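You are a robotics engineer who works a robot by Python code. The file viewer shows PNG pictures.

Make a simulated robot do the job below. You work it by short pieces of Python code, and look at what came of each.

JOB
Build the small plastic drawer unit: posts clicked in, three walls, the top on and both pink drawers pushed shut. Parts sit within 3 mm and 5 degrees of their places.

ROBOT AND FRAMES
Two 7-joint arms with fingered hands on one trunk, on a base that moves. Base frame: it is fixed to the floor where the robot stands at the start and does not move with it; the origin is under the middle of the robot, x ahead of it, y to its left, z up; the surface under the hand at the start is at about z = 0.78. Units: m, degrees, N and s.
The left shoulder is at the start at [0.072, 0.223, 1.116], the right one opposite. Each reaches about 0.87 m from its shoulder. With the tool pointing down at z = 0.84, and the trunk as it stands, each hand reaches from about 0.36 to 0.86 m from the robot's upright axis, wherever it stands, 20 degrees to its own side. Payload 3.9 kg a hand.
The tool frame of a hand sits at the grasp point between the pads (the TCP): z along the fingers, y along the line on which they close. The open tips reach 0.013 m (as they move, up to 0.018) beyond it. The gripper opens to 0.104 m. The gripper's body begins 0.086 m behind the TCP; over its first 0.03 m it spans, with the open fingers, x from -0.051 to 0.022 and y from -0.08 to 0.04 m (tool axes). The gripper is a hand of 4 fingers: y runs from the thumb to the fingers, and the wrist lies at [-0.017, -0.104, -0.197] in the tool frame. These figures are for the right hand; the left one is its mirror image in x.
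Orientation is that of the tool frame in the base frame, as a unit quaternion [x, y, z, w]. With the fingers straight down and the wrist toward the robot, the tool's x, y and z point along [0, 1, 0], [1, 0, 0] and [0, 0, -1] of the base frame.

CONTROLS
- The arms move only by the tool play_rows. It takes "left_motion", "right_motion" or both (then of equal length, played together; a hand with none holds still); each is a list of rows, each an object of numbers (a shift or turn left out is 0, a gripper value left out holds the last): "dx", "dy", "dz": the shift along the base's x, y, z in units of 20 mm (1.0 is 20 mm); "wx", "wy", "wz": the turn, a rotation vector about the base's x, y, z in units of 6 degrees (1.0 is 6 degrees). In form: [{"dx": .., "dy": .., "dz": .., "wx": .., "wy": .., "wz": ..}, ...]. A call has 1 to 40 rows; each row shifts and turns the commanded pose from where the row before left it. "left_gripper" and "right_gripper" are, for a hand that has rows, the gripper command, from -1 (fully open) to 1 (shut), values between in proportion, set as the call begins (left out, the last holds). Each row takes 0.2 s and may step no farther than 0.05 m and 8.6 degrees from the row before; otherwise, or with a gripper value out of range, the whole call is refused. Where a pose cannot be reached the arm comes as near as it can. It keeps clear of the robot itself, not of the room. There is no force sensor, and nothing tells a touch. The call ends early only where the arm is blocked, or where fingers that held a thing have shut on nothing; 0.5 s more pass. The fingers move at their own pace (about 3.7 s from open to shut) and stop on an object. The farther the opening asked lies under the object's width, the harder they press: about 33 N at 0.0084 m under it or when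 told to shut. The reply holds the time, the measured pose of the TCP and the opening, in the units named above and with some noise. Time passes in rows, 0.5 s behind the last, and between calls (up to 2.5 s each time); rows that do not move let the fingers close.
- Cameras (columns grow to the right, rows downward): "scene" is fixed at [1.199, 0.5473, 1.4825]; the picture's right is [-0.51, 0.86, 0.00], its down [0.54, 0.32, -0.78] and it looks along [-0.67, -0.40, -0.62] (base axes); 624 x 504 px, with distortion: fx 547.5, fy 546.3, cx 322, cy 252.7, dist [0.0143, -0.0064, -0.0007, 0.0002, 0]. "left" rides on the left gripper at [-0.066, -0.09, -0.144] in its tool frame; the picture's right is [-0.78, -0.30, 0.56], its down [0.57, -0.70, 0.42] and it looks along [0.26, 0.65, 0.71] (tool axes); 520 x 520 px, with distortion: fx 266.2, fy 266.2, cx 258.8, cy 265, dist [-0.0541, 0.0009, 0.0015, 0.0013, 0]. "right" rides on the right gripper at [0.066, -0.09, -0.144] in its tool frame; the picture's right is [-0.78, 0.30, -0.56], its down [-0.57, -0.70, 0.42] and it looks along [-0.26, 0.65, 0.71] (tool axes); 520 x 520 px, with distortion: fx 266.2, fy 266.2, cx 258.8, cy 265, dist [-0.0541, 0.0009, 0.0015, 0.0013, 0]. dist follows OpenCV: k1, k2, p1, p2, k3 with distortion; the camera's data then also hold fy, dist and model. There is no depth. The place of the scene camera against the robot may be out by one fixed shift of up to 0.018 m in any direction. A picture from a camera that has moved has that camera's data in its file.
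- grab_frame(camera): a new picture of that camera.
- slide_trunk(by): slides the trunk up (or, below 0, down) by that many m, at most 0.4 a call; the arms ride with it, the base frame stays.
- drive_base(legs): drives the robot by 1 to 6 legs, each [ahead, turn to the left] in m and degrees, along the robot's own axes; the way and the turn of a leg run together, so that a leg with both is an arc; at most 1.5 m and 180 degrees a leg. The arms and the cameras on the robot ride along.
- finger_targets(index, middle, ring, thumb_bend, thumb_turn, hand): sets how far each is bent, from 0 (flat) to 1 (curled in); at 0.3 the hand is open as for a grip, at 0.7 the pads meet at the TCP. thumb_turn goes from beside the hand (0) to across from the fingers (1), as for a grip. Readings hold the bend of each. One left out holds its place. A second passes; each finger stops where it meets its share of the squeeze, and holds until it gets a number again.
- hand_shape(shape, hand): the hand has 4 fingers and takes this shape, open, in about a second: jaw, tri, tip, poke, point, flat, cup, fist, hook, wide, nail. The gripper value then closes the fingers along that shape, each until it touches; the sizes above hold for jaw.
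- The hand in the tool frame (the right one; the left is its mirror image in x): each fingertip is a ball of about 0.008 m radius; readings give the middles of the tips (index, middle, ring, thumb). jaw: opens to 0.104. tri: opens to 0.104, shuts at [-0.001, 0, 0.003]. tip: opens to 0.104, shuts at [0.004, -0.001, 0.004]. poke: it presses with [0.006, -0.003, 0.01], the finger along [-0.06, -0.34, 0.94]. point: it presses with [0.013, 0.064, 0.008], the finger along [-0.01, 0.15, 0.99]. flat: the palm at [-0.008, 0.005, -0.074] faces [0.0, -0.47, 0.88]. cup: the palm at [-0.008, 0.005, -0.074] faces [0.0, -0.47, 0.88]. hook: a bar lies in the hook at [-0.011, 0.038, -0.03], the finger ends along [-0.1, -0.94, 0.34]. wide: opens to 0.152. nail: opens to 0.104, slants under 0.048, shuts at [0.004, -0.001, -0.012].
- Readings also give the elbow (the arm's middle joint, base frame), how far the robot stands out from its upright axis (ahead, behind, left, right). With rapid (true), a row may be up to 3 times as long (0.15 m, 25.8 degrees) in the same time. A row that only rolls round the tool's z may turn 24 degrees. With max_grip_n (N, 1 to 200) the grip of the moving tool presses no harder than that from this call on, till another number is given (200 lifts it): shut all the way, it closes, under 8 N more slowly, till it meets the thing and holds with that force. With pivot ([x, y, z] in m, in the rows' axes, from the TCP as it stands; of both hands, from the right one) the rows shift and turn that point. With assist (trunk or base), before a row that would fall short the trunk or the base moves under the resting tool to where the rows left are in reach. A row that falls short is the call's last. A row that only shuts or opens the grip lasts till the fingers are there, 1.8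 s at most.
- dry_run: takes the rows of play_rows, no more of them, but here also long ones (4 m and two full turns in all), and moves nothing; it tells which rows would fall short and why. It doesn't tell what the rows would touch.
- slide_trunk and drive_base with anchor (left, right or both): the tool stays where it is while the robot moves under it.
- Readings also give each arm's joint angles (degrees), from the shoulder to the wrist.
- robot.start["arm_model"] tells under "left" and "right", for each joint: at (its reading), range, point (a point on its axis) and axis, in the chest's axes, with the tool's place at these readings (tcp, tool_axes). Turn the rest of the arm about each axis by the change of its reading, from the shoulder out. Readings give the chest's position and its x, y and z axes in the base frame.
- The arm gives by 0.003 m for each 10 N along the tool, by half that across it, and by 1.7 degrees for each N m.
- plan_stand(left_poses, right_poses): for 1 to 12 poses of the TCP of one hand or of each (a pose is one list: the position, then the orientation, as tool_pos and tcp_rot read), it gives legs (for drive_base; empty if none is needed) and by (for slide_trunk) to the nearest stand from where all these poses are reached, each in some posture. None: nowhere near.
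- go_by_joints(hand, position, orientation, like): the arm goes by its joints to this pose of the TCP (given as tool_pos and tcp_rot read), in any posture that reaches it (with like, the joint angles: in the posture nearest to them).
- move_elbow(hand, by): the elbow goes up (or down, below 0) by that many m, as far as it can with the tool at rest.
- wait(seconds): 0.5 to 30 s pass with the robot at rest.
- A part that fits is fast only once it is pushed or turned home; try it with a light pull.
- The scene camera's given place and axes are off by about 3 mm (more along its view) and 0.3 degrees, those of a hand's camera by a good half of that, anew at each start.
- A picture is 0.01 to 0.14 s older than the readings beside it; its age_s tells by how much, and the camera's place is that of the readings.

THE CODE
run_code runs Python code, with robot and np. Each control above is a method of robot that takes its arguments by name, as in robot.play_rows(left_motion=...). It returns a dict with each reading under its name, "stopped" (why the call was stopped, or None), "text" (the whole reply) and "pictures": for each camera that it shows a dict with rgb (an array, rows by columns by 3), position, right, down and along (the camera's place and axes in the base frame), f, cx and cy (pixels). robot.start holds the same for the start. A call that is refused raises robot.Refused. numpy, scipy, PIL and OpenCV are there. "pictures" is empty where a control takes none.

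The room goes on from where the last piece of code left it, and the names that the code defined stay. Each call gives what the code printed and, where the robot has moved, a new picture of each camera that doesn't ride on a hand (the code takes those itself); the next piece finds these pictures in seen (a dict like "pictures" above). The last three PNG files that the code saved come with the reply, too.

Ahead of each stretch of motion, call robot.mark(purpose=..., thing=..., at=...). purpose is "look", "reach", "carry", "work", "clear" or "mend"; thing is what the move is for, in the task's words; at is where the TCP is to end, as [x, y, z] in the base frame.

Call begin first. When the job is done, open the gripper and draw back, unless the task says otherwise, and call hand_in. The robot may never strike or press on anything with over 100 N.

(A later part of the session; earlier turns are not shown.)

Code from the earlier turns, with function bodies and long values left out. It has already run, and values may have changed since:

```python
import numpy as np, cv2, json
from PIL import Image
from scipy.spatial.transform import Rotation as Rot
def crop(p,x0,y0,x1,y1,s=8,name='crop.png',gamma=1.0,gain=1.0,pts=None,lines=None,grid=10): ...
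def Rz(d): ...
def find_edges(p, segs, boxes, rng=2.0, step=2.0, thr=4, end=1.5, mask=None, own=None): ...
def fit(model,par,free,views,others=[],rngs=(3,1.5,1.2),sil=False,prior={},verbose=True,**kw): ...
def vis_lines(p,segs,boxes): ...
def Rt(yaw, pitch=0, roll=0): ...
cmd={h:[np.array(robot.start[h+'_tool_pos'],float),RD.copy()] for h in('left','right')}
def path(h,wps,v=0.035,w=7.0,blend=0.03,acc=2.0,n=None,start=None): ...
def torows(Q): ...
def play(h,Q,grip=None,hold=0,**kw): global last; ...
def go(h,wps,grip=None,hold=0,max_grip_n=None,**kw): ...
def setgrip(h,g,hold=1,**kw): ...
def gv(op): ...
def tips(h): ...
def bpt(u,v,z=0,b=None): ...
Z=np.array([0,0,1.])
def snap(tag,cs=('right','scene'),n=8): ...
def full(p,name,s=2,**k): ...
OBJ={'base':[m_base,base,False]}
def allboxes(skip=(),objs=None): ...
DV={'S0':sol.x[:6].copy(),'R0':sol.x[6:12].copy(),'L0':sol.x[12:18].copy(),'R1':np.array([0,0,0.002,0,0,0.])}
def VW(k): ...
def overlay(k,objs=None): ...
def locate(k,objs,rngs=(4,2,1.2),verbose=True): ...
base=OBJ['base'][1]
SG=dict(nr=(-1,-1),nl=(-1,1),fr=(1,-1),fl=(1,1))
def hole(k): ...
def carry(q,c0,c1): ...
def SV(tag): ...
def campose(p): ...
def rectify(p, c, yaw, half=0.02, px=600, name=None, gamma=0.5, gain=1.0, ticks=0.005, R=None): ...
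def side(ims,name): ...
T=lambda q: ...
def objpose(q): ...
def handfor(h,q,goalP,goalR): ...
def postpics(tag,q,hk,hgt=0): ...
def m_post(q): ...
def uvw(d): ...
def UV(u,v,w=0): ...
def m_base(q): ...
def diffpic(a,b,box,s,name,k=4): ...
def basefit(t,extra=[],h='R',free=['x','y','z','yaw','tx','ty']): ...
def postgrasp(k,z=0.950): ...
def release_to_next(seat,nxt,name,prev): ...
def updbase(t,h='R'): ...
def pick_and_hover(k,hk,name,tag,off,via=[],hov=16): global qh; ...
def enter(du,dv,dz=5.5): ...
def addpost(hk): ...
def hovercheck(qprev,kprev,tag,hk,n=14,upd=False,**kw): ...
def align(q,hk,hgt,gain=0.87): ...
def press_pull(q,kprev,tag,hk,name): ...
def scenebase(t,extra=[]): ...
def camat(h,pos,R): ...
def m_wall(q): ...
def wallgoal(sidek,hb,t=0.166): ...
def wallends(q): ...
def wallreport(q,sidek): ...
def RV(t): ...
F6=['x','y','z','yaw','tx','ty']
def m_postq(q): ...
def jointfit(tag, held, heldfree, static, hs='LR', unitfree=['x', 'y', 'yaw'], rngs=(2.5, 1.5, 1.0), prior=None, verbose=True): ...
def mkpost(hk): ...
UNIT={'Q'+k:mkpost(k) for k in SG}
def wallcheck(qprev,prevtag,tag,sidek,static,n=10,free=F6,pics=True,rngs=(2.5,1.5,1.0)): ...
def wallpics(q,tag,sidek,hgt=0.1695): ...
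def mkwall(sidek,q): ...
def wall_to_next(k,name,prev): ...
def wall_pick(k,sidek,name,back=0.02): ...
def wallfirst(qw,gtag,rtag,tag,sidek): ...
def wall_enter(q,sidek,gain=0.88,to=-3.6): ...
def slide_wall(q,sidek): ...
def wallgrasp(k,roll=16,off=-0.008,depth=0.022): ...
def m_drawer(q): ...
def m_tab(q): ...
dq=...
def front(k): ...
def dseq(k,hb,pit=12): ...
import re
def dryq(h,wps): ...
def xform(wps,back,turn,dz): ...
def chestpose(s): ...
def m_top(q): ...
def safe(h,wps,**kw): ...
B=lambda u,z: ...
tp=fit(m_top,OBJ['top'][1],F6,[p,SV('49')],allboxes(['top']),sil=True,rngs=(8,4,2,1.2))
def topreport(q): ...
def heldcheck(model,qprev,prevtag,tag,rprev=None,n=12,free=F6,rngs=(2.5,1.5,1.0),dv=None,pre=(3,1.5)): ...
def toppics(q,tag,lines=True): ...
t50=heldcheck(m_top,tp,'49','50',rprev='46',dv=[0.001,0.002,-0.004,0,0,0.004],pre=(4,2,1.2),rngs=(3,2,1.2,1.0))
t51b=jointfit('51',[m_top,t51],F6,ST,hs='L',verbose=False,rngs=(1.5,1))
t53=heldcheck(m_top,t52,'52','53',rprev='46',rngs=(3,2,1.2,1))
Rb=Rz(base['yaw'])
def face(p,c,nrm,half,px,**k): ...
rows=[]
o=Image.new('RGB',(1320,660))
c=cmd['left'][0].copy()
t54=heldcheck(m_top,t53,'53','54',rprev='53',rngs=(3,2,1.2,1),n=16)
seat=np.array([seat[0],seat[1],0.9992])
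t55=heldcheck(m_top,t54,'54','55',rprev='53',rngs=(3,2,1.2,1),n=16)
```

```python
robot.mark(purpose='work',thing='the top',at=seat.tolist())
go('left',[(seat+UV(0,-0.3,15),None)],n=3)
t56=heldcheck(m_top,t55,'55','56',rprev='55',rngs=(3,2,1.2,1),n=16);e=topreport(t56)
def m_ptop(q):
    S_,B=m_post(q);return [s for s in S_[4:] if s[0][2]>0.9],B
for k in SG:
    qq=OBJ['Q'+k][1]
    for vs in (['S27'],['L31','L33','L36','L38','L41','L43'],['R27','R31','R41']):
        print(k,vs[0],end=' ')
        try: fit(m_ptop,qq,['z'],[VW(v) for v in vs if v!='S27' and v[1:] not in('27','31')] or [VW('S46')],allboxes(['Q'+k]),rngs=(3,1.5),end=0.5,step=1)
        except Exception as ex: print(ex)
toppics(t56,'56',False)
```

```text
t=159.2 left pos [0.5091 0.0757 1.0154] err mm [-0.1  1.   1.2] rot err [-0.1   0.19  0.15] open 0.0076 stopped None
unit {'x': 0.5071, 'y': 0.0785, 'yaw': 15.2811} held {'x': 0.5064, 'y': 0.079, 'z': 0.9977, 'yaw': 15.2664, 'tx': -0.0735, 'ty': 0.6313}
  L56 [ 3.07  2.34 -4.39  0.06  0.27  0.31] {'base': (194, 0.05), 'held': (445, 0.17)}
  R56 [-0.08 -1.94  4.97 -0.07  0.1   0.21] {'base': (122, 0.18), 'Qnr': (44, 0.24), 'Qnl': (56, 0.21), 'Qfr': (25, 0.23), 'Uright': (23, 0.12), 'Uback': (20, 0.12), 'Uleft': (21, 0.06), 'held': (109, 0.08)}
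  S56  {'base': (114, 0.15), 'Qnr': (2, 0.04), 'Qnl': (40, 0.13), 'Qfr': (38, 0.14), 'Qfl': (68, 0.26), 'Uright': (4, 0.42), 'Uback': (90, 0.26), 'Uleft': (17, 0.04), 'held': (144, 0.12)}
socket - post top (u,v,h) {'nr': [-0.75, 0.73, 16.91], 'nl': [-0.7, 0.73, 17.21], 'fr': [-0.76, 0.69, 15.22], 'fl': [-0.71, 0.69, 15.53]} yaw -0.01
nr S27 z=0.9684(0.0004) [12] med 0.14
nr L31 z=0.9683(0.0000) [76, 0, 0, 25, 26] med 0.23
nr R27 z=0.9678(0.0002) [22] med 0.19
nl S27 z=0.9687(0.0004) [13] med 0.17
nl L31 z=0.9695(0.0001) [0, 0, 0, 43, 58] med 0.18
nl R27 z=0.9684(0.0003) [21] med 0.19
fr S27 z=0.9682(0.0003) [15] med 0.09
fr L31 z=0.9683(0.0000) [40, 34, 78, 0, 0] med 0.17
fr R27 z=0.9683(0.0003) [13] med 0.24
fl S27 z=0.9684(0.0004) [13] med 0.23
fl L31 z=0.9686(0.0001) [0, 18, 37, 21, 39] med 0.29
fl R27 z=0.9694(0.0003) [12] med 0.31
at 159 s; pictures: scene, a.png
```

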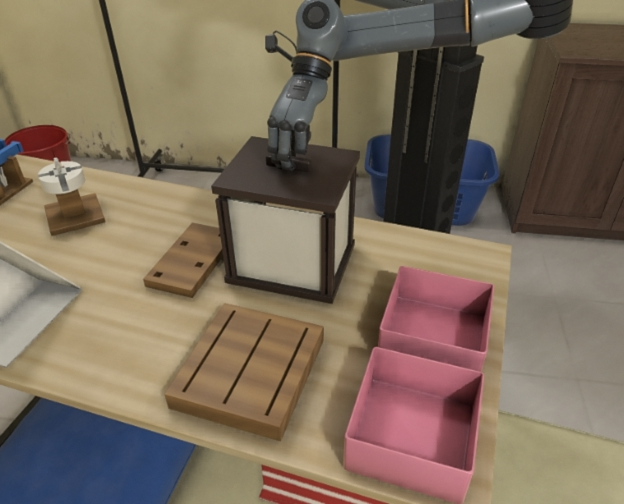

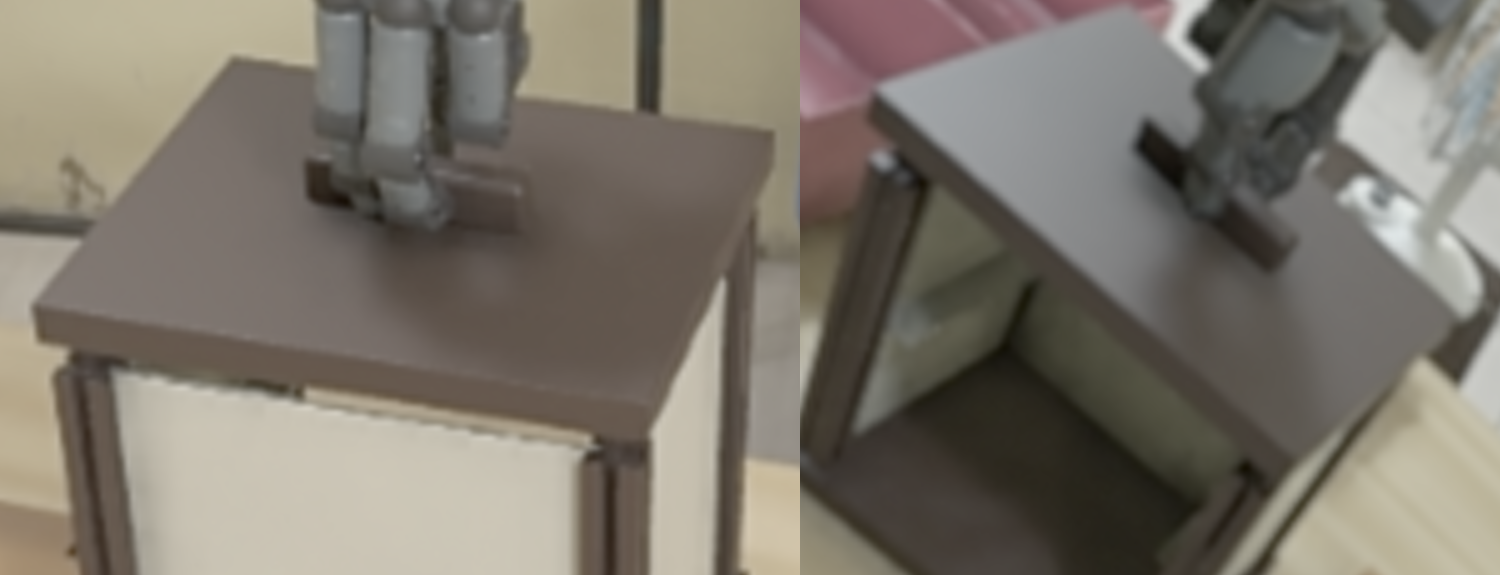

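```python
s,R=handfor('left',t56,bpt(0,0,0.9838-base['z']),Rz(base['yaw']));print(s,seat)
seat=s+UV(-0.1,0.1,-1.0)
go('left',[(seat+0.0135*Z,R),(seat,None),(seat+UV(0.3,1.0,-11),None)],n=9,blend=0.001)
t57=heldcheck(m_top,t56,'56','57',rprev='53',rngs=(3,2,1.2,1),n=16);e=topreport(t57)
fit(m_top,t53,['t','z'],[SV('57')],allboxes(),rngs=(2.5,1.5,1))
side([diffpic('S53x','S57',(205,125,365,300),4,None),crop(VW('S57'),205,125,365,300,4,None,gamma=0.6,grid=0)],'a.png')
```

```text
[0.5098 0.0742 1.0004] [0.5091 0.075  0.9992]
t=161.1 left pos [0.51   0.0779 0.9995] err mm [ 0.3  2.6 11.1] rot err [-0.06 -0.47  0.08] open 0.0077 stopped None
unit {'x': 0.507, 'y': 0.0784, 'yaw': 15.2743} held {'x': 0.5078, 'y': 0.0782, 'z': 0.9843, 'yaw': 15.2902, 'tx': 0.0163, 'ty': 0.2906}
  L57 [ 2.85  2.55 -3.57  0.01  0.31  0.13] {'base': (208, 0.15), 'Qnr': (29, 0.25), 'Qnl': (67, 0.37), 'held': (499, 0.09)}
  R57 [ 0.92 -3.33  5.63 -0.05  0.17  0.11] {'base': (121, 0.16), 'Qnr': (42, 0.24), 'Qnl': (53, 0.2), 'Qfr': (21, 0.24), 'Uright': (26, 0.3), 'Uback': (21, 0.1), 'Uleft': (17, 0.03), 'held': (88, 0.12)}
  S57  {'base': (115, 0.12), 'Qnl': (39, 0.11), 'Qfr': (37, 0.17), 'Qfl': (59, 0.26), 'Uback': (43, 0.15), 'Uleft': (17, 0.04), 'held': (147, 0.1)}
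socket - post top (u,v,h) {'nr': [0.74, -0.48, 3.1], 'nl': [0.69, -0.48, 3.4], 'fr': [0.74, -0.44, 2.36], 'fl': [0.69, -0.44, 2.66]} yaw 0.02
t=0.0143(0.0002) z=0.9842(0.0001) [214] med 0.19
at 161 s; pictures: scene, a.png
```

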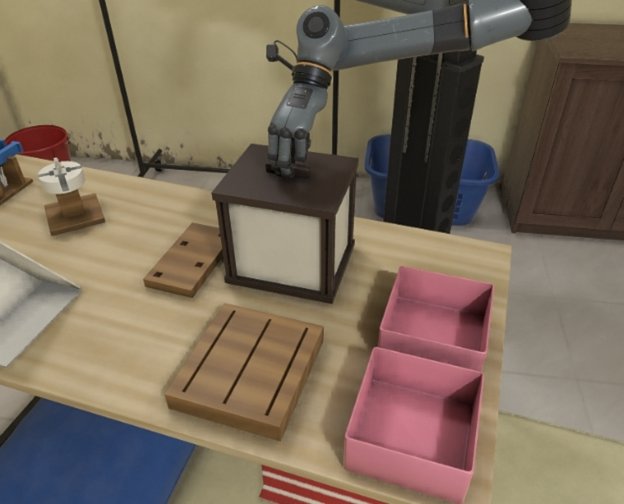

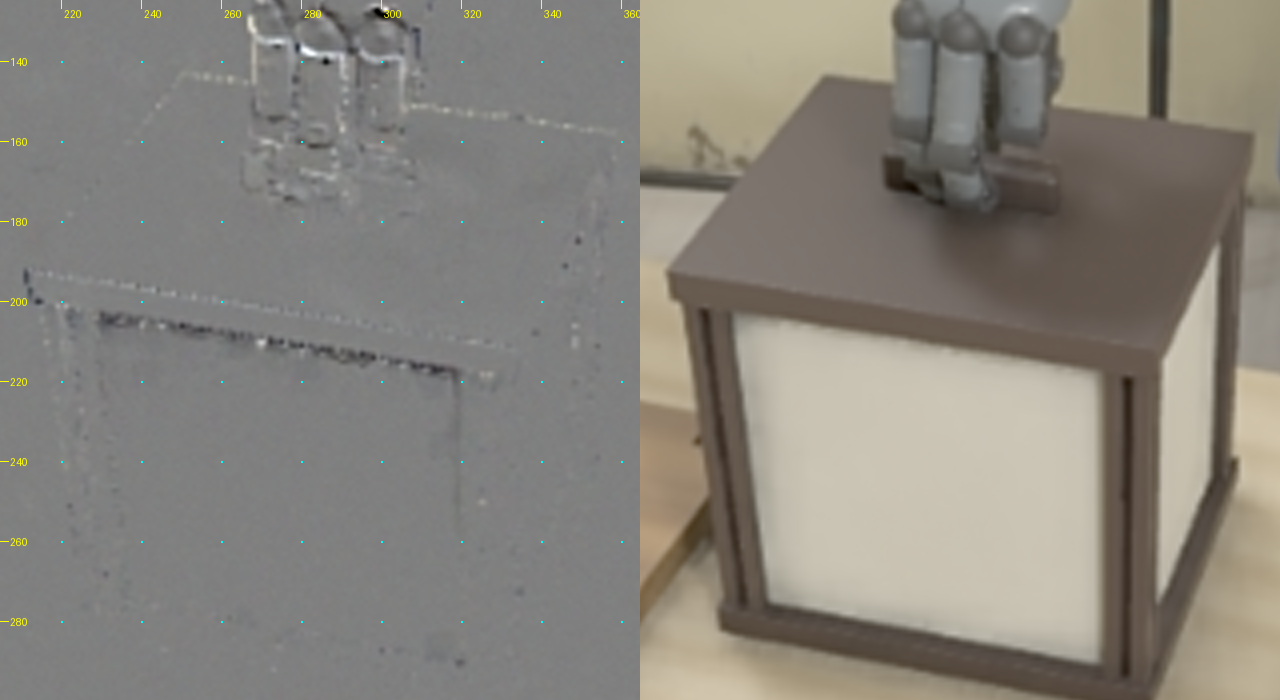

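```python
go('left',[(seat+0.004*Z,None)],n=4)
t58=heldcheck(m_top,t57,'57','58',rprev='55',rngs=(3,2,1.2,1),n=16);e=topreport(t58)
fit(m_top,t53,['t','z'],[SV('58')],allboxes(),rngs=(2.5,1.5,1))
diffpic('S57','S58',(205,125,365,300),4,'a.png')
```

```text
t=162.4 left pos [0.5096 0.0755 1.0013] err mm [-0.1  1.2 -2.1] rot err [0.21 0.21 0.15] open 0.0076 stopped None
unit {'x': 0.5069, 'y': 0.0784, 'yaw': 15.2854} held {'x': 0.5075, 'y': 0.078, 'z': 0.9858, 'yaw': 15.3881, 'tx': 0.6506, 'ty': 0.2658}
  L58 [ 2.01  1.65 -3.45 -0.02  0.14  0.07] {'base': (206, 0.11), 'Qnr': (24, 0.39), 'Qnl': (43, 0.31), 'held': (512, 0.13)}
  R58 [ 0.91 -2.35  6.12 -0.03  0.16  0.27] {'base': (116, 0.17), 'Qnr': (40, 0.19), 'Qnl': (54, 0.14), 'Qfr': (23, 0.24), 'Uright': (23, 0.2), 'Uback': (21, 0.11), 'Uleft': (17, 0.07), 'held': (92, 0.16)}
  S58  {'base': (114, 0.11), 'Qnl': (40, 0.13), 'Qfr': (37, 0.18), 'Qfl': (65, 0.27), 'Uback': (43, 0.13), 'Uleft': (17, 0.05), 'held': (146, 0.11)}
socket - post top (u,v,h) {'nr': [0.52, -0.55, 3.32], 'nl': [0.19, -0.56, 5.55], 'fr': [0.52, -0.27, 3.09], 'fl': [0.19, -0.29, 5.33]} yaw 0.1
t=0.0142(0.0002) z=0.9861(0.0001) [205] med 0.27
at 162 s; pictures: scene, a.png
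```

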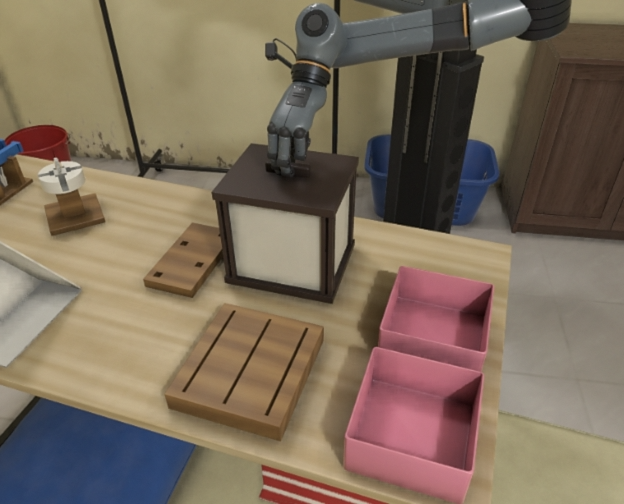

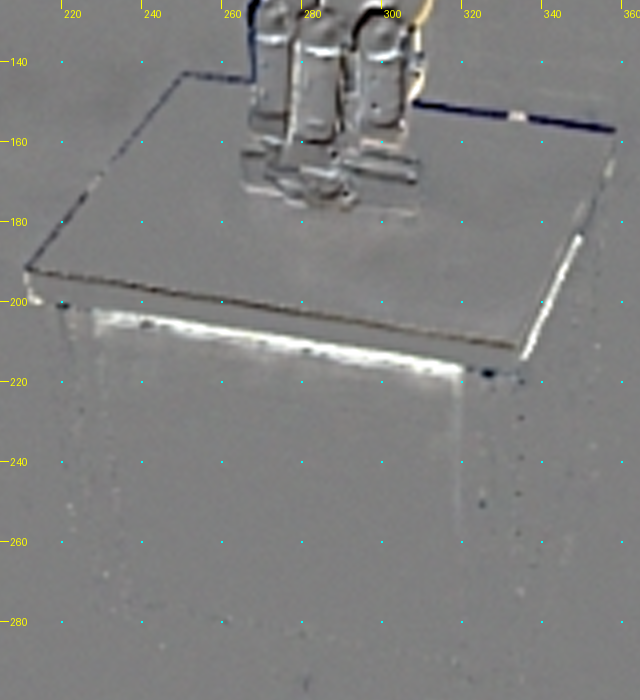

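```python
go('left',[(seat-0.001*Z,None)],n=2)
setgrip('left',gv(0.034),hold=1);tips('left')
snap('59',n=20,cs=('scene',))
cp=seat+UV(52,82,0);cp[2]=0.9945
robot.mark(purpose='work',thing='the top',at=cp.tolist())
go('left',[(seat+0.035*Z,None),(cp+0.035*Z,Rt(base['yaw']-4)),(cp+0.003*Z,None)],v=0.025,blend=0.012)
go('left',[(cp-0.011*Z,None)],n=5);tips('left')
snap('60',n=20,cs=('scene',))
for t in('59','60'):fit(m_top,t53,['t','z'],[SV(t)],allboxes(),rngs=(2.5,1.5,1))
side([diffpic('S59','S60',(205,125,365,300),4,None),crop(VW('S60'),205,125,365,300,4,None,gamma=0.6,grid=0)],'a.png')
```

```text
t=163.0 left pos [0.5116 0.0756 1.0003] err mm [1.9 1.3 1.9] rot err [ 0.06  0.03 -0.01] open 0.0076 stopped None
t=164.7 left pos [0.5115 0.0761 0.9993] err mm [1.8 1.8 0.9] rot err [-0.03  0.1   0.24] open 0.0372 stopped None
tips [[-0.009, 0.0248, 0.0044], [0.011, 0.0248, 0.0045], [0.0303, -0.0066, -0.0541], [0.0, -0.0308, 0.0032]] bend [0.56, 0.57, 0.95, 0.54, 1.0] joints [56.7, 63.7, -69.6, 106.5, 37.4, -73.1, 91.7] elbow [0.2095, 0.369, 1.2355]
t=166.9 left pos [0.5391 0.1693 0.9993] err mm [0.9 2.2 1.8] rot err [-0.16 -0.02 -0.16] open 0.0331 stopped None
t=168.4 left pos [0.5378 0.1682 0.9969] err mm [-0.4  1.1 13.4] rot err [-0.45 -0.37 -0.25] open 0.0354 stopped None
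tips [[-0.0087, 0.0244, 0.0035], [0.011, 0.0248, 0.0045], [0.0303, -0.0066, -0.0541], [0.0017, -0.0262, 0.0024]] bend [0.57, 0.57, 0.95, 0.55, 1.0] joints [52.7, 72.2, -66.7, 102.4, 42.8, -64.2, 82.0] elbow [0.1852, 0.4053, 1.2499]
t=0.0143(0.0002) z=0.9840(0.0001) [205] med 0.18
t=0.0140(0.0002) z=0.9837(0.0001) [207] med 0.24
at 168 s; pictures: scene, a.png
```

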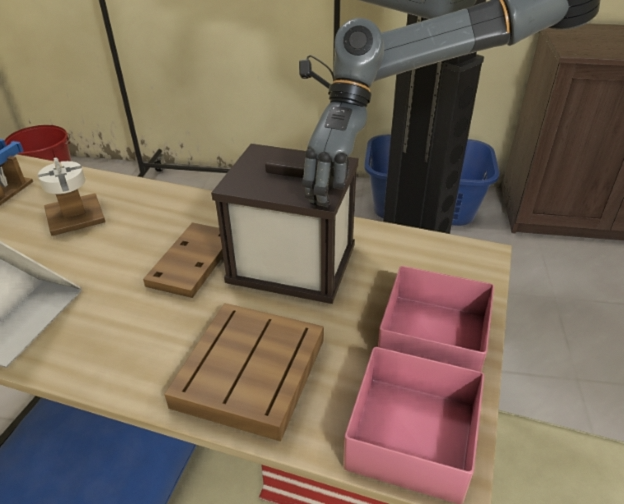

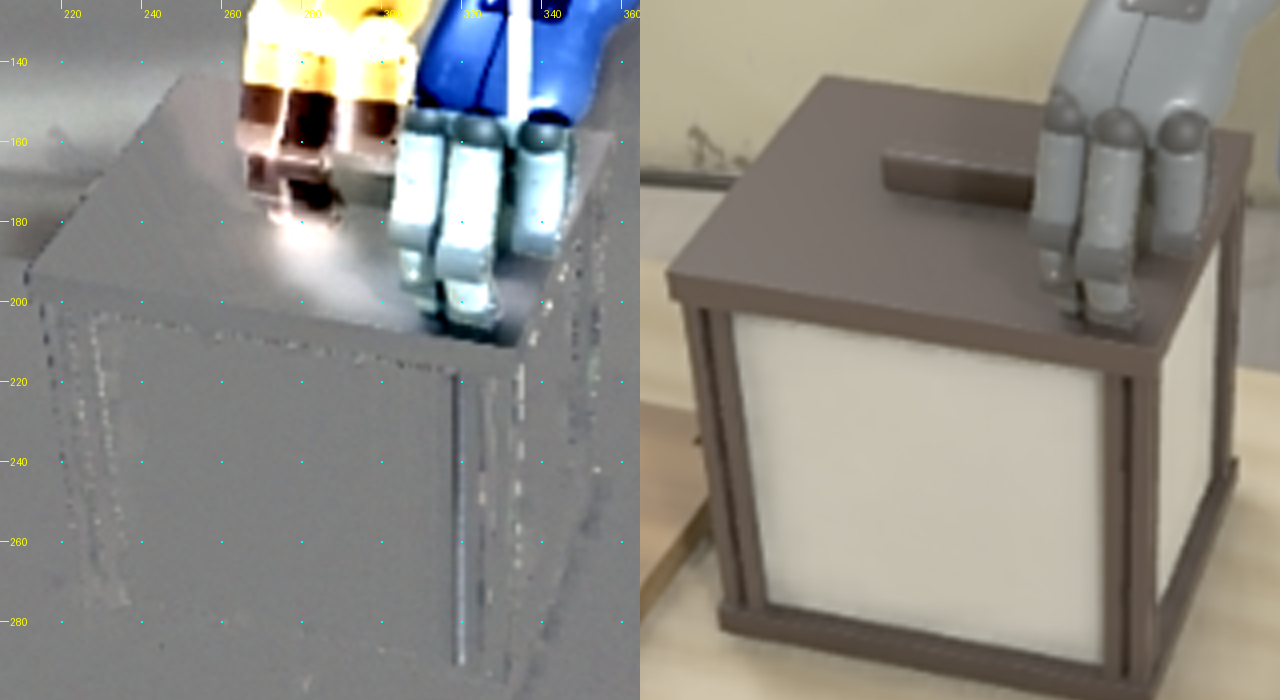

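```python
def mktop(b):
    c=bpt(0,0,0.1848,b);return [m_top,{**t57,'x':c[0],'y':c[1],'z':c[2],'yaw':b['yaw'],'tx':0,'ty':0,'t':0.0142},True]
UNIT['Utop']=mktop;OBJ['Utop']=mktop(base)
for k in('D1','D2'): OBJ[k]=[m_drawer,{**OBJ[k][1],**{a:dq[a] for a in('hl','hz','ht','hw')},'tx':0,'ty':0},True]
def dgrasp(k,pit=13): q=OBJ[k][1];return T(q)+Rz(q['yaw'])@[-q['d']/2+0.001,-0.001,-0.010],Rt(q['yaw']-6,pit)
g,R=dgrasp('D1');c=cmd['left'][0].copy()
robot.mark(purpose='reach',thing='first pink drawer',at=g.tolist())
wps=[(c+0.05*Z,None),([g[0],g[1],1.02],R),(g+0.045*Z,None)]
safe('left',wps);go('left',wps,grip=gv(0.024),v=0.032,blend=0.04,acc=2.5);tips('left')
snap('61',n=14,cs=('left','scene','right'));DV['L61']=DV['L47'].copy()
p=locate('L61',['D2','wrack','base']+list(UNIT),rngs=(4,2,1.2))
OBJ['D1'][1]=fit(m_drawer,OBJ['D1'][1],['x','y','yaw'],[p,SV('61')],allboxes(['D1']),sil=True,rngs=(3,1.5,1))
full(p,'a.png',s=2,gamma=0.7,grid=0,lines=overlay(p,['D1','D2','wrack']))
```

```text
t=171.9 left pos [0.4744 0.3693 0.8931] err mm [ 2.9  0.3 -1. ] rot err [ 0.09  0.07 -0.13] open 0.0215 stopped None
tips [[-0.0082, 0.0187, 0.0042], [0.0103, 0.0187, 0.004], [0.0303, -0.0066, -0.0541], [-0.0006, -0.0193, 0.0036]] bend [0.61, 0.61, 0.95, 0.62, 1.0] joints [22.9, 93.7, -70.7, 99.9, -8.7, -27.8, 121.1] elbow [0.0826, 0.4803, 1.2778]
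L61 cam corr [ 0.41  0.75 -2.4   0.07 -0.02  0.19] {'D2': 47, 'wrack': 170, 'base': 71, 'Qnr': 0, 'Qnl': 0, 'Qfr': 0, 'Qfl': 81, 'Uright': 0, 'Uback': 0, 'Uleft': 13, 'Utop': 6} med 0.16 cam in cmd tool [-0.0657 -0.0877 -0.1411]
x=0.5473(0.0001) y=0.3878(0.0000) yaw=13.0877(0.0399) [163, 105] med 0.13
at 172 s; pictures: scene, a.png
```

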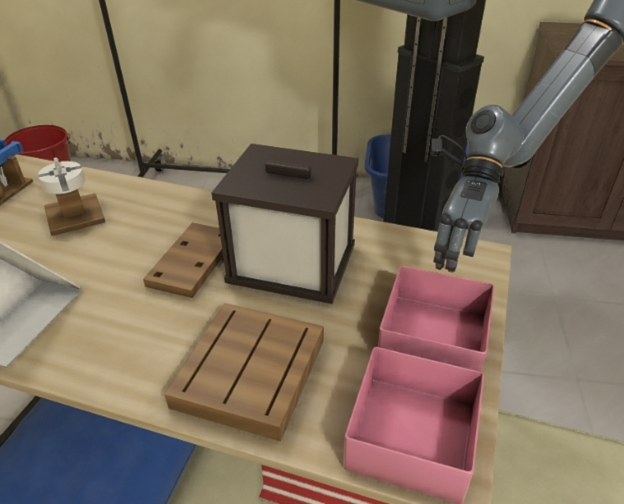

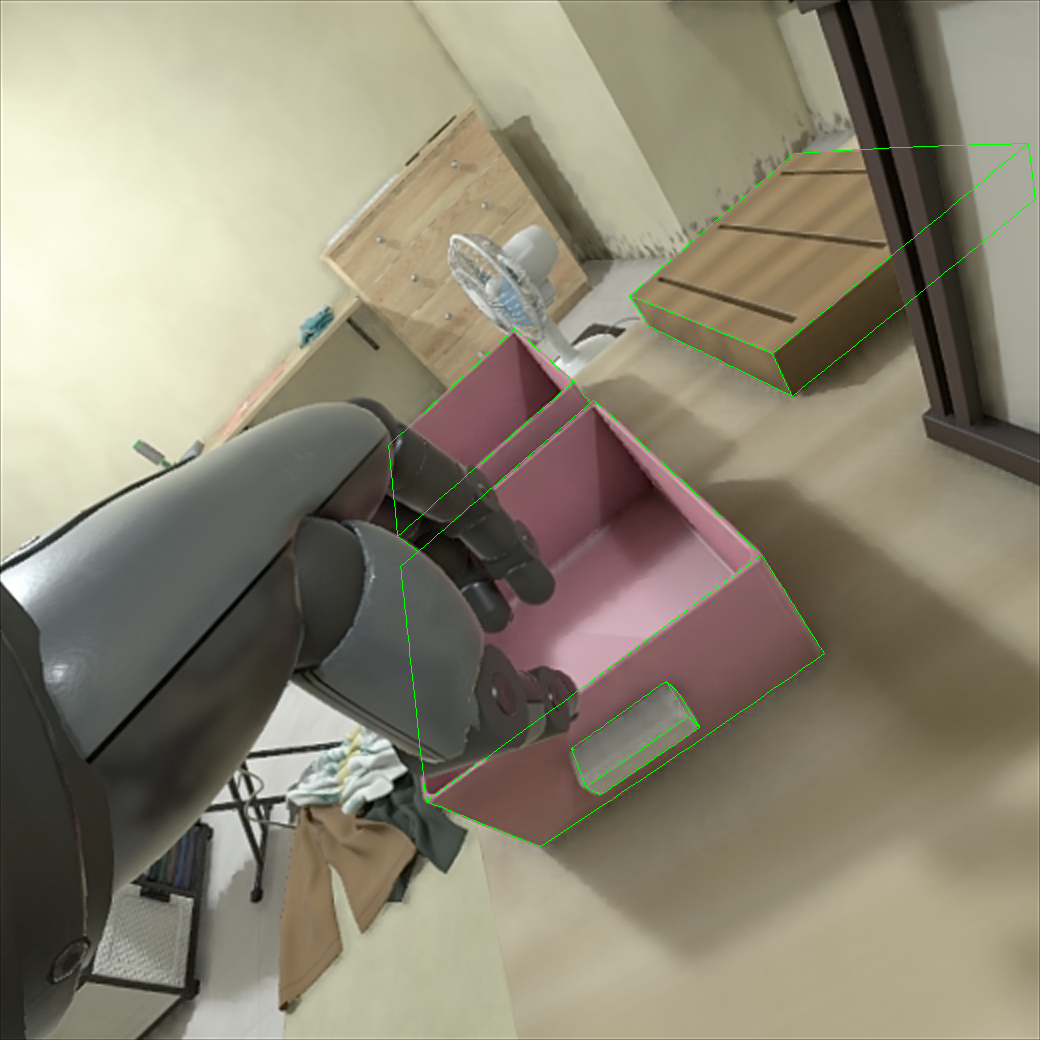

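```python
g,R=dgrasp('D1')
go('left',[(g,R)],v=0.022)
snap('62',n=16,cs=('left','scene'));DV['L62']=DV['L61'].copy()
p=locate('L62',['D2','wrack','base']+list(UNIT),rngs=(3,2,1.2))
d=fit(m_drawer,OBJ['D1'][1],['x','y','yaw'],[p,SV('62')],allboxes(['D1']),sil=True,rngs=(3,1.5,1))
if np.linalg.norm(T(d)-T(OBJ['D1'][1]))<0.003: setgrip('left',1,hold=1);tips('left')
Rb=Rz(base['yaw'])
side([face(p,hole('fl')+0.1695*Z+Rb@[-0.005,0.0097,0],Rb[:,1],0.025,500,gamma=0.7,gain=1.5),crop(p,360,0,460,70,7,None,gamma=0.6,grid=0)],'a.png')
```

```text
t=173.1 left pos [0.4717 0.3696 0.8497] err mm [0.9 0.6 0.6] rot err [-0.   -0.02  0.1 ] open 0.0215 stopped None
L62 cam corr [-0.26  0.14  0.44  0.17  0.15  0.  ] {'D2': 48, 'wrack': 167, 'base': 81, 'Qnr': 0, 'Qnl': 0, 'Qfr': 0, 'Qfl': 73, 'Uright': 0, 'Uback': 0, 'Uleft': 11, 'Utop': 0} med 0.16 cam in cmd tool [-0.0636 -0.0886 -0.1451]
x=0.5470(0.0001) y=0.3883(0.0000) yaw=12.8356(0.0443) [179, 100] med 0.29
t=174.8 left pos [0.4717 0.3694 0.8493] err mm [0.9 0.4 0.2] rot err [ 0.08 -0.1   0.1 ] open 0.0037 stopped None
tips [[-0.008, 0.0063, 0.0027], [0.0114, 0.0048, 0.0031], [0.0299, -0.0073, -0.0591], [0.0003, -0.0074, 0.0003]] bend [0.71, 0.71, 0.99, 0.67, 1.0] joints [19.2, 86.7, -69.0, 92.8, -15.1, -27.0, 124.4] elbow [0.0853, 0.4784, 1.2432]
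at 175 s; pictures: scene, a.png
```

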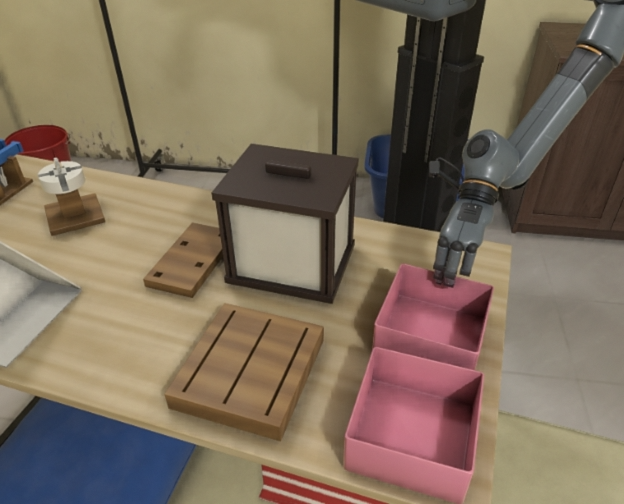

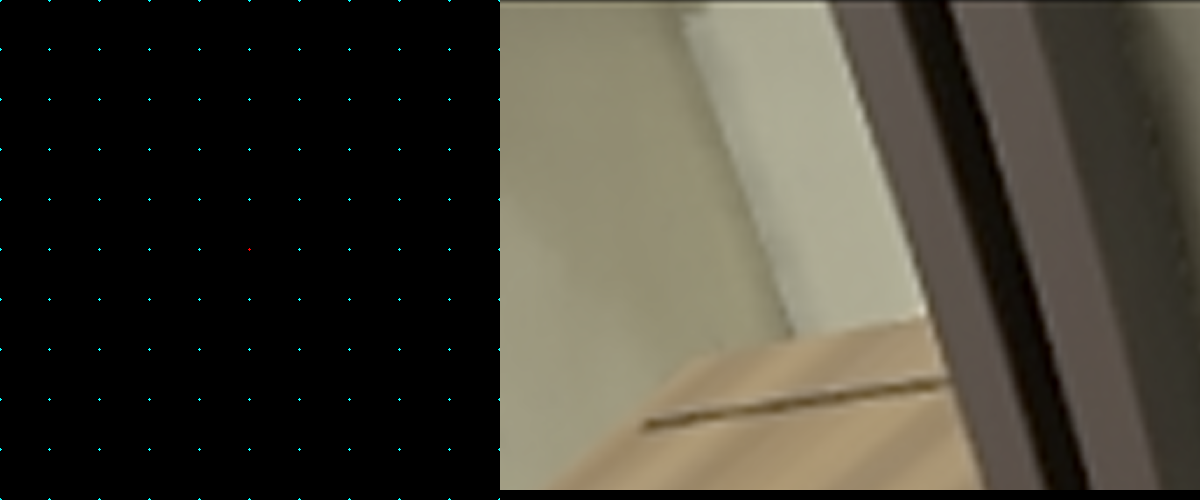

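```python
snap('63',n=6,cs=('left','scene'));DV['L63']=DV['L61'].copy()
p=locate('L63',['D2','wrack','base']+list(UNIT),rngs=(3,2,1.2),verbose=False)
def dinit(d,dy=0,dp=0):
    f=T(d)+objpose(d)[1]@[-d['d']/2,0,-0.012];Q=Rz(d['yaw']+dy)@Rot.from_euler('y',dp,degrees=True).as_matrix()@Rz(-d['yaw']);return carry(d,(f,np.eye(3)),(f,Q))
def dsearch(d,vs,skip,yaws,pits):
    best=None;ob=allboxes(skip)
    for dy in yaws:
        for dp in pits:
            q=dinit(d,dy,dp);sg,b=m_drawer(q);sc=0
            for v in vs:
                E=find_edges(v,sg,b+ob,rng=2.5,step=5,mask=v.get('mask'),own=b);sc+=np.minimum(E[:,6],12).sum()
            if best is None or sc>best[0]:best=(sc,q,dy,dp)
    print('search',best[2:]);return fit(m_drawer,best[1],F6,vs,ob,sil=True,rngs=(5,3,2,1.2))
d63=dsearch(d,[p,SV('63')],['D1'],[-6,-4,-2,0],[-4,-2,0]);OBJ.pop('D1')
robot.mark(purpose='carry',thing='first pink drawer',at=bpt(-0.125,0,0.068).tolist())
c=cmd['left'][0].copy();go('left',[(c+B(-0.008,0.035),None)],n=5);tips('left')
snap('64',n=6,cs=('left','scene'));DV['L64']=DV['L61'].copy()
d0=carry(d63,campose(VW('L63')),campose(VW('L64')));OBJ['held']=[m_drawer,d0,True]
p=locate('L64',['D2','wrack','base']+list(UNIT),rngs=(3,2,1.2),verbose=False);OBJ.pop('held')
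d64=dsearch(d0,[p,SV('64')],[],[-3,0,3],[-6,-3,0,3,6,9,12])
side([crop(p,150,120,520,480,2,None,gamma=0.7,grid=0,lines=vis_lines(p,*m_drawer(d64))),crop(VW('S64'),350,200,530,380,4,None,gamma=0.7,grid=0,lines=vis_lines(VW('S64'),*m_drawer(d64)))],'a.png')
```

```text
search (-2, 0)
x=0.5456(0.0001) y=0.3833(0.0001) z=0.8596(0.0001) yaw=9.1923(0.0582) tx=0.4543(0.0950) ty=-1.0795(0.0851) [197, 108] med 0.18
t=176.3 left pos [0.4636 0.3691 0.8842] err mm [0.6 1.9 0.1] rot err [0.07 0.06 0.1 ] open 0.0029 stopped None
tips [[-0.008, 0.0063, 0.0027], [0.0114, 0.0048, 0.0031], [0.0304, -0.0057, -0.0641], [0.0003, -0.0074, 0.0003]] bend [0.71, 0.71, 1.0, 0.67, 1.0] joints [19.7, 93.1, -68.6, 100.1, -10.9, -28.2, 122.4] elbow [0.0764, 0.4855, 1.2739]
search (3, 6)
x=0.5398(0.0001) y=0.3832(0.0000) z=0.8819(0.0001) yaw=10.1628(0.0419) tx=-1.2555(0.0826) ty=7.3121(0.0651) [242, 145] med 0.2
at 176 s; pictures: scene, a.png
```

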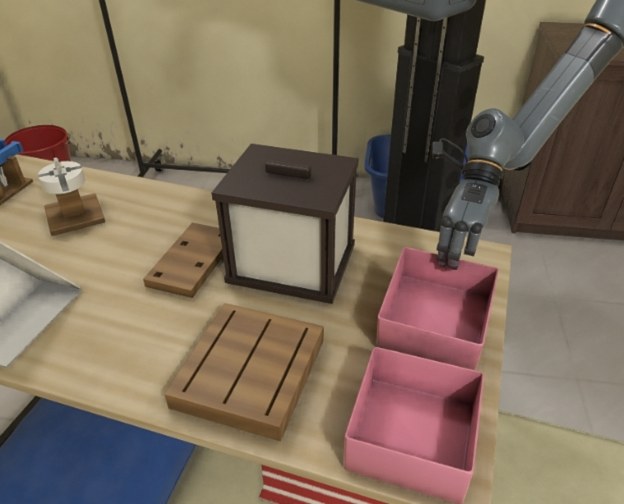

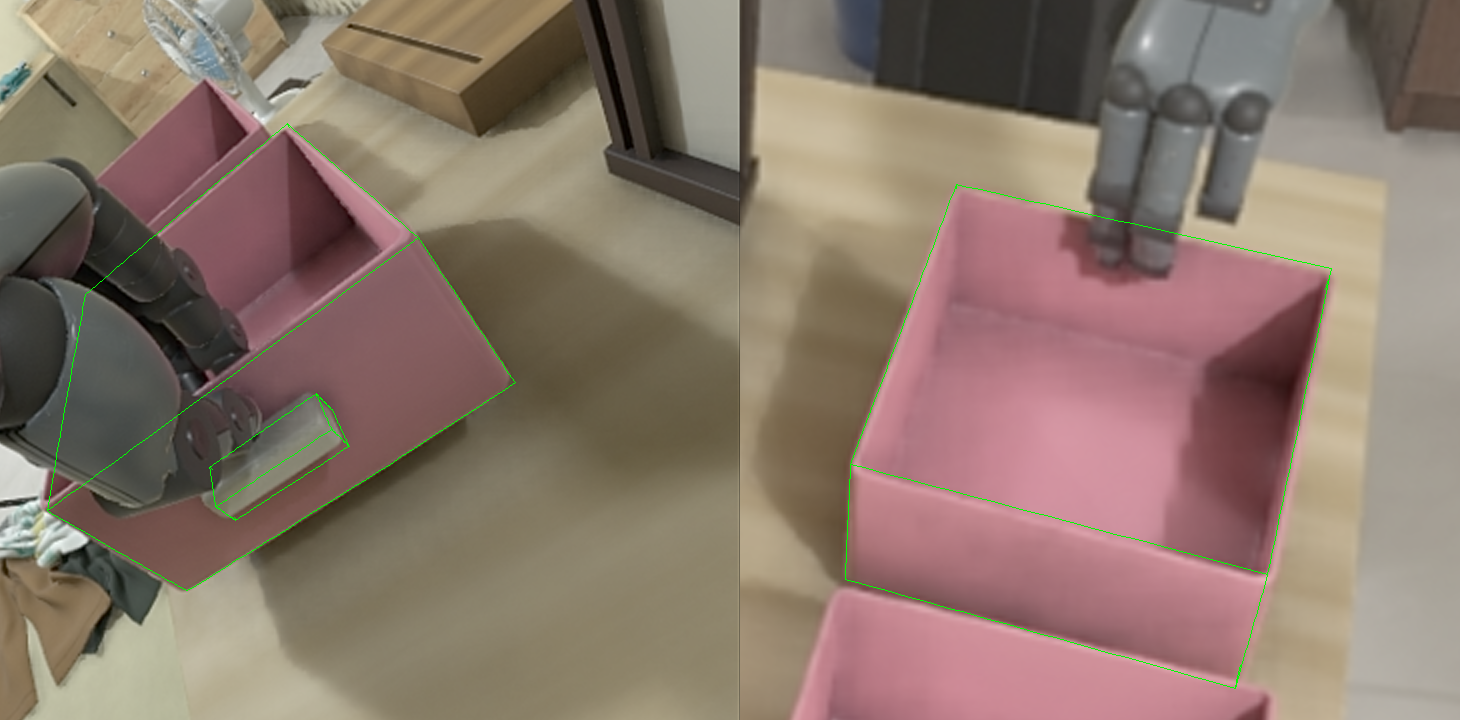

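```python
def dgoal(q,uback,hb,pitch=0):
    R=Rz(base['yaw'])@Rot.from_euler('y',pitch,degrees=True).as_matrix()
    return bpt(uback,0,hb)+R@[-q['d']/2,0,q['t']],R
def dreport(q):
    P_,R=objpose(q);f=lambda a:uvw(P_+R@a-bpt(0,0,0))
    rv=np.degrees(Rot.from_matrix(Rz(base['yaw']).T@R).as_rotvec())
    print('back bottom mid',f([q['d']/2,0,-q['t']]),'front bottom mid',f([-q['d']/2,0,-q['t']]),'roll,pitch(nose down),yaw',np.round(rv,2))
s,R=handfor('left',d64,*dgoal(d64,-0.110,0.012,-0.8));c=cmd['left'][0].copy()
wps=[([c[0]-0.035,c[1]-0.01,1.097],R),([s[0],s[1],1.097],None),(s,None)]
print(s);safe('left',wps,v=0.027,blend=0.04,acc=4)
Q=path('left',wps,v=0.027,blend=0.04,acc=4)
def clearance(q,Q,model=m_drawer,objs=None):
    bx=sum([OBJ[o][0](OBJ[o][1])[1] for o in objs or OBJ],[]);out=[]
    for pq in Q:
        sg=np.array(model(carry(q,Q[0],pq))[0]);X=(sg[:,0,None]+np.linspace(0,1,25)[None,:,None]*(sg[:,1]-sg[:,0])[:,None]).reshape(-1,3)
        out.append(min(np.linalg.norm(np.maximum(abs((X-c_)@R_)-h_,0),axis=1).min() for c_,R_,h_ in bx))
    return np.round(np.array(out)*1e3)
print(len(Q),clearance(d64,Q))
```

```text
[0.2483 0.0054 0.8774]
Traceback (most recent call last):
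  File "code85", line 11, in <module>
    print(s);safe('left',wps,v=0.027,blend=0.04,acc=4)
             ~~~~^^^^^^^^^^^^^^^^^^^^^^^^^^^^^^^^^^^^^
  File "code67", line 9, in safe
    if not t.startswith('every'): raise RuntimeError(t)
                                  ^^^^^^^^^^^^^^^^^^^^^
RuntimeError: left hand would fall short: row 18, 19, 20, 21, 22 (row 18: the arm would meet the robot's body; short by 0.015 m and 0.0 degrees; another posture of the arm reaches the last pose; with assist the robot looks for a place from which the rows are in reach)
at 176 s; pictures: scene
```

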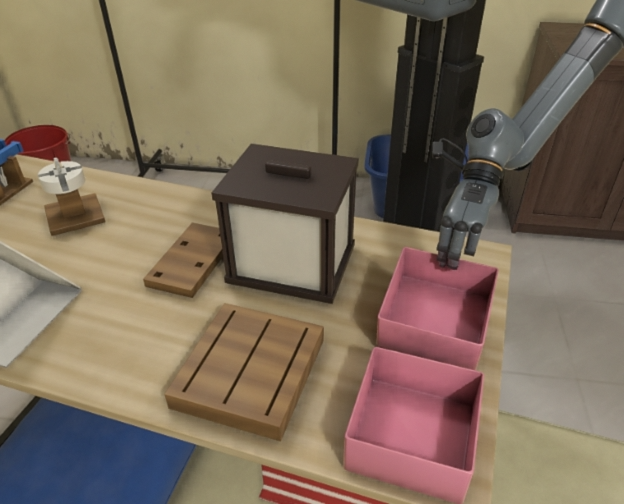

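```python
def clearance(q,Q,model=m_drawer,objs=None):
    bx=sum([OBJ[o][0](OBJ[o][1])[1] for o in objs or OBJ],[]);out=[]
    for pq in Q:
        sg=np.array(model(carry(q,Q[0],pq))[0]);X=(sg[:,0,None]+np.linspace(0,1,25)[None,:,None]*(sg[:,1]-sg[:,0])[:,None]).reshape(-1,3)
        out.append(min(np.linalg.norm(np.maximum(abs((X-c_)@R_)-h_,0),axis=1).min() for c_,R_,h_ in bx))
    return np.round(np.array(out)*1e3)
def dryQ(h,Q):
    t=robot.dry_run(**{h+'_motion':torows(Q)})['text'].split('\n')[0]
    return 'ok' if t.startswith('every') else re.sub(r'; (another|with assist|the last).*','',t.split('short: ')[1]).replace(' (1 is at the shoulder)','')
def dpath(s,R,dp,dy,zt,via):
    c=cmd['left'][0];Rh=Rz(dy)@R@Rot.from_euler('x',dp,degrees=True).as_matrix()
    w=[([c[0]-0.035,c[1]-0.01,zt],Rh)]+([([s[0]+via,s[1]+0.03,zt],None)] if via else [])+[([s[0],s[1],zt],None),([s[0],s[1],zt-0.06],None),(s,R)]
    return path('left',w,v=0.028,blend=0.04,acc=4)
for dp,zt in((0,1.09),(4,1.10),(8,1.105),(12,1.115)):
    for dy in(0,-8):
        for via in(0,0.06):
            Q=dpath(s,R,dp,dy,zt,via);print(dp,dy,via,len(Q),clearance(d64,Q).min(),dryQ('left',Q))
```

```text
0 0 0 35 20.0 ok
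0 0 0.06 35 19.0 ok
0 -8 0 35 10.0 row 15, 16, 17, 18, 19, 20, 21, 22, 23, 24, 30, 31, 32, 33 (row 15: joint 2, 4 at its end; short by 0.027 m and 0.0 degrees
0 -8 0.06 35 10.0 ok
4 0 0 35 20.0 ok
4 0 0.06 36 19.0 ok
4 -8 0 35 14.0 row 16, 17, 18, 19, 20, 21, 22, 23, 24 (row 16: the arm would meet the robot's body; short by 0.02 m and 0.0 degrees
4 -8 0.06 36 14.0 ok
8 0 0 36 16.0 ok
8 0 0.06 36 13.0 ok
8 -8 0 36 13.0 row 18, 19, 20, 21, 22, 23, 24, 25 (row 18: the arm would meet the robot's body; short by 0.02 m and 0.0 degrees
8 -8 0.06 36 13.0 ok
12 0 0 36 21.0 row 23, 24 (row 23: the arm would meet the robot's body; short by 0.013 m and 0.0 degrees
12 0 0.06 37 12.0 row 24, 25 (row 24: the arm would meet the robot's body; short by 0.016 m and 0.0 degrees
12 -8 0 36 15.0 ok
12 -8 0.06 37 12.0 ok
at 176 s; pictures: scene
```

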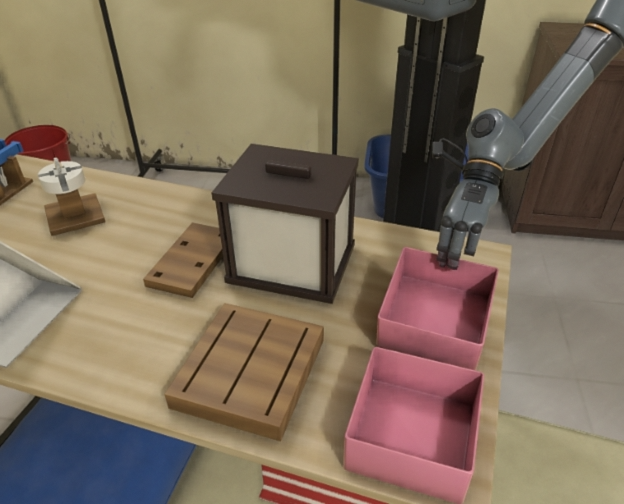

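```python
Q=dpath(s,R,4,0,1.10,0.06);play('left',Q);tips('left')
snap('65',n=12,cs=('left','scene','right'));DV['L65']=np.array([0.002,0.002,-0.003,0,0.002,0.003]);DV['R65']=DV['R58'].copy()
d0=carry(d64,campose(VW('L64')),campose(VW('L65')));OBJ['held']=[m_drawer,d0,True]
ST=['wrack','prack','D2']
p=locate('L65',ST+['base']+list(UNIT),rngs=(4,2,1.2));pr=locate('R65',ST+['base']+list(UNIT),rngs=(2,1.2));OBJ.pop('held')
d0=carry(d64,campose(VW('L64')),campose(p));dreport(d0)
d65=dsearch(d0,[p,SV('65'),RV('65')],[],[-1.5,0,1.5],[-2,0,2,4,6]);dreport(d65)
OBJ['held']=[m_drawer,d65,True]
full(p,'a.png',s=2,gamma=0.7,grid=0,lines=overlay(p))
side([crop(pr,0,60,270,330,3,None,gamma=0.7,grid=0,lines=overlay(pr)),crop(VW('S65'),260,60,440,260,4,None,gamma=0.7,grid=0,lines=overlay(VW('S65')))],'b.png');OBJ.pop('held');
```

```text
t=186.1 left pos [0.2492 0.0055 0.8775] err mm [0.9 0.1 0.1] rot err [0.1  0.19 0.09] open 0.002 stopped None
tips [[-0.008, 0.0063, 0.0027], [0.0114, 0.0048, 0.0031], [0.0303, -0.0045, -0.0643], [0.0002, -0.0081, 0.0008]] bend [0.71, 0.71, 1.0, 0.67, 1.0] joints [-9.9, 18.5, -56.2, 111.8, -55.4, -84.7, 84.8] elbow [-0.062, 0.2952, 0.9972]
L65 cam corr [ 5.09  1.84 -4.48  0.01 -0.2   0.06] {'wrack': 0, 'prack': 147, 'D2': 0, 'base': 9, 'Qnr': 101, 'Qnl': 0, 'Qfr': 8, 'Qfl': 0, 'Uright': 21, 'Uback': 53, 'Uleft': 7, 'Utop': 124} med 0.14 cam in cmd tool [-0.0658 -0.0844 -0.1383]
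R65 cam corr [-2.69 -0.99 -0.46 -0.08 -0.32  0.1 ] {'wrack': 0, 'prack': 60, 'D2': 60, 'base': 46, 'Qnr': 31, 'Qnl': 33, 'Qfr': 19, 'Qfl': 0, 'Uright': 18, 'Uback': 2, 'Uleft': 11, 'Utop': 83} med 0.2 cam in cmd tool [ 0.0642 -0.092  -0.1433]
back bottom mid [-104.22   -2.27    9.42] front bottom mid [-263.74   -2.4     6.43] roll,pitch(nose down),yaw [ 0.01 -1.07  0.05]
search (1.5, 2)
x=0.3279(0.0001) y=0.0293(0.0001) z=0.8823(0.0001) yaw=16.3673(0.0525) tx=-0.6845(0.0811) ty=1.9483(0.0499) [255, 45, 113] med 0.21
back bottom mid [-108.7     1.11    3.84] front bottom mid [-268.11   -1.9     9.59] roll,pitch(nose down),yaw [-0.13  2.06  1.08]
at 186 s; pictures: scene, a.png, b.png
```

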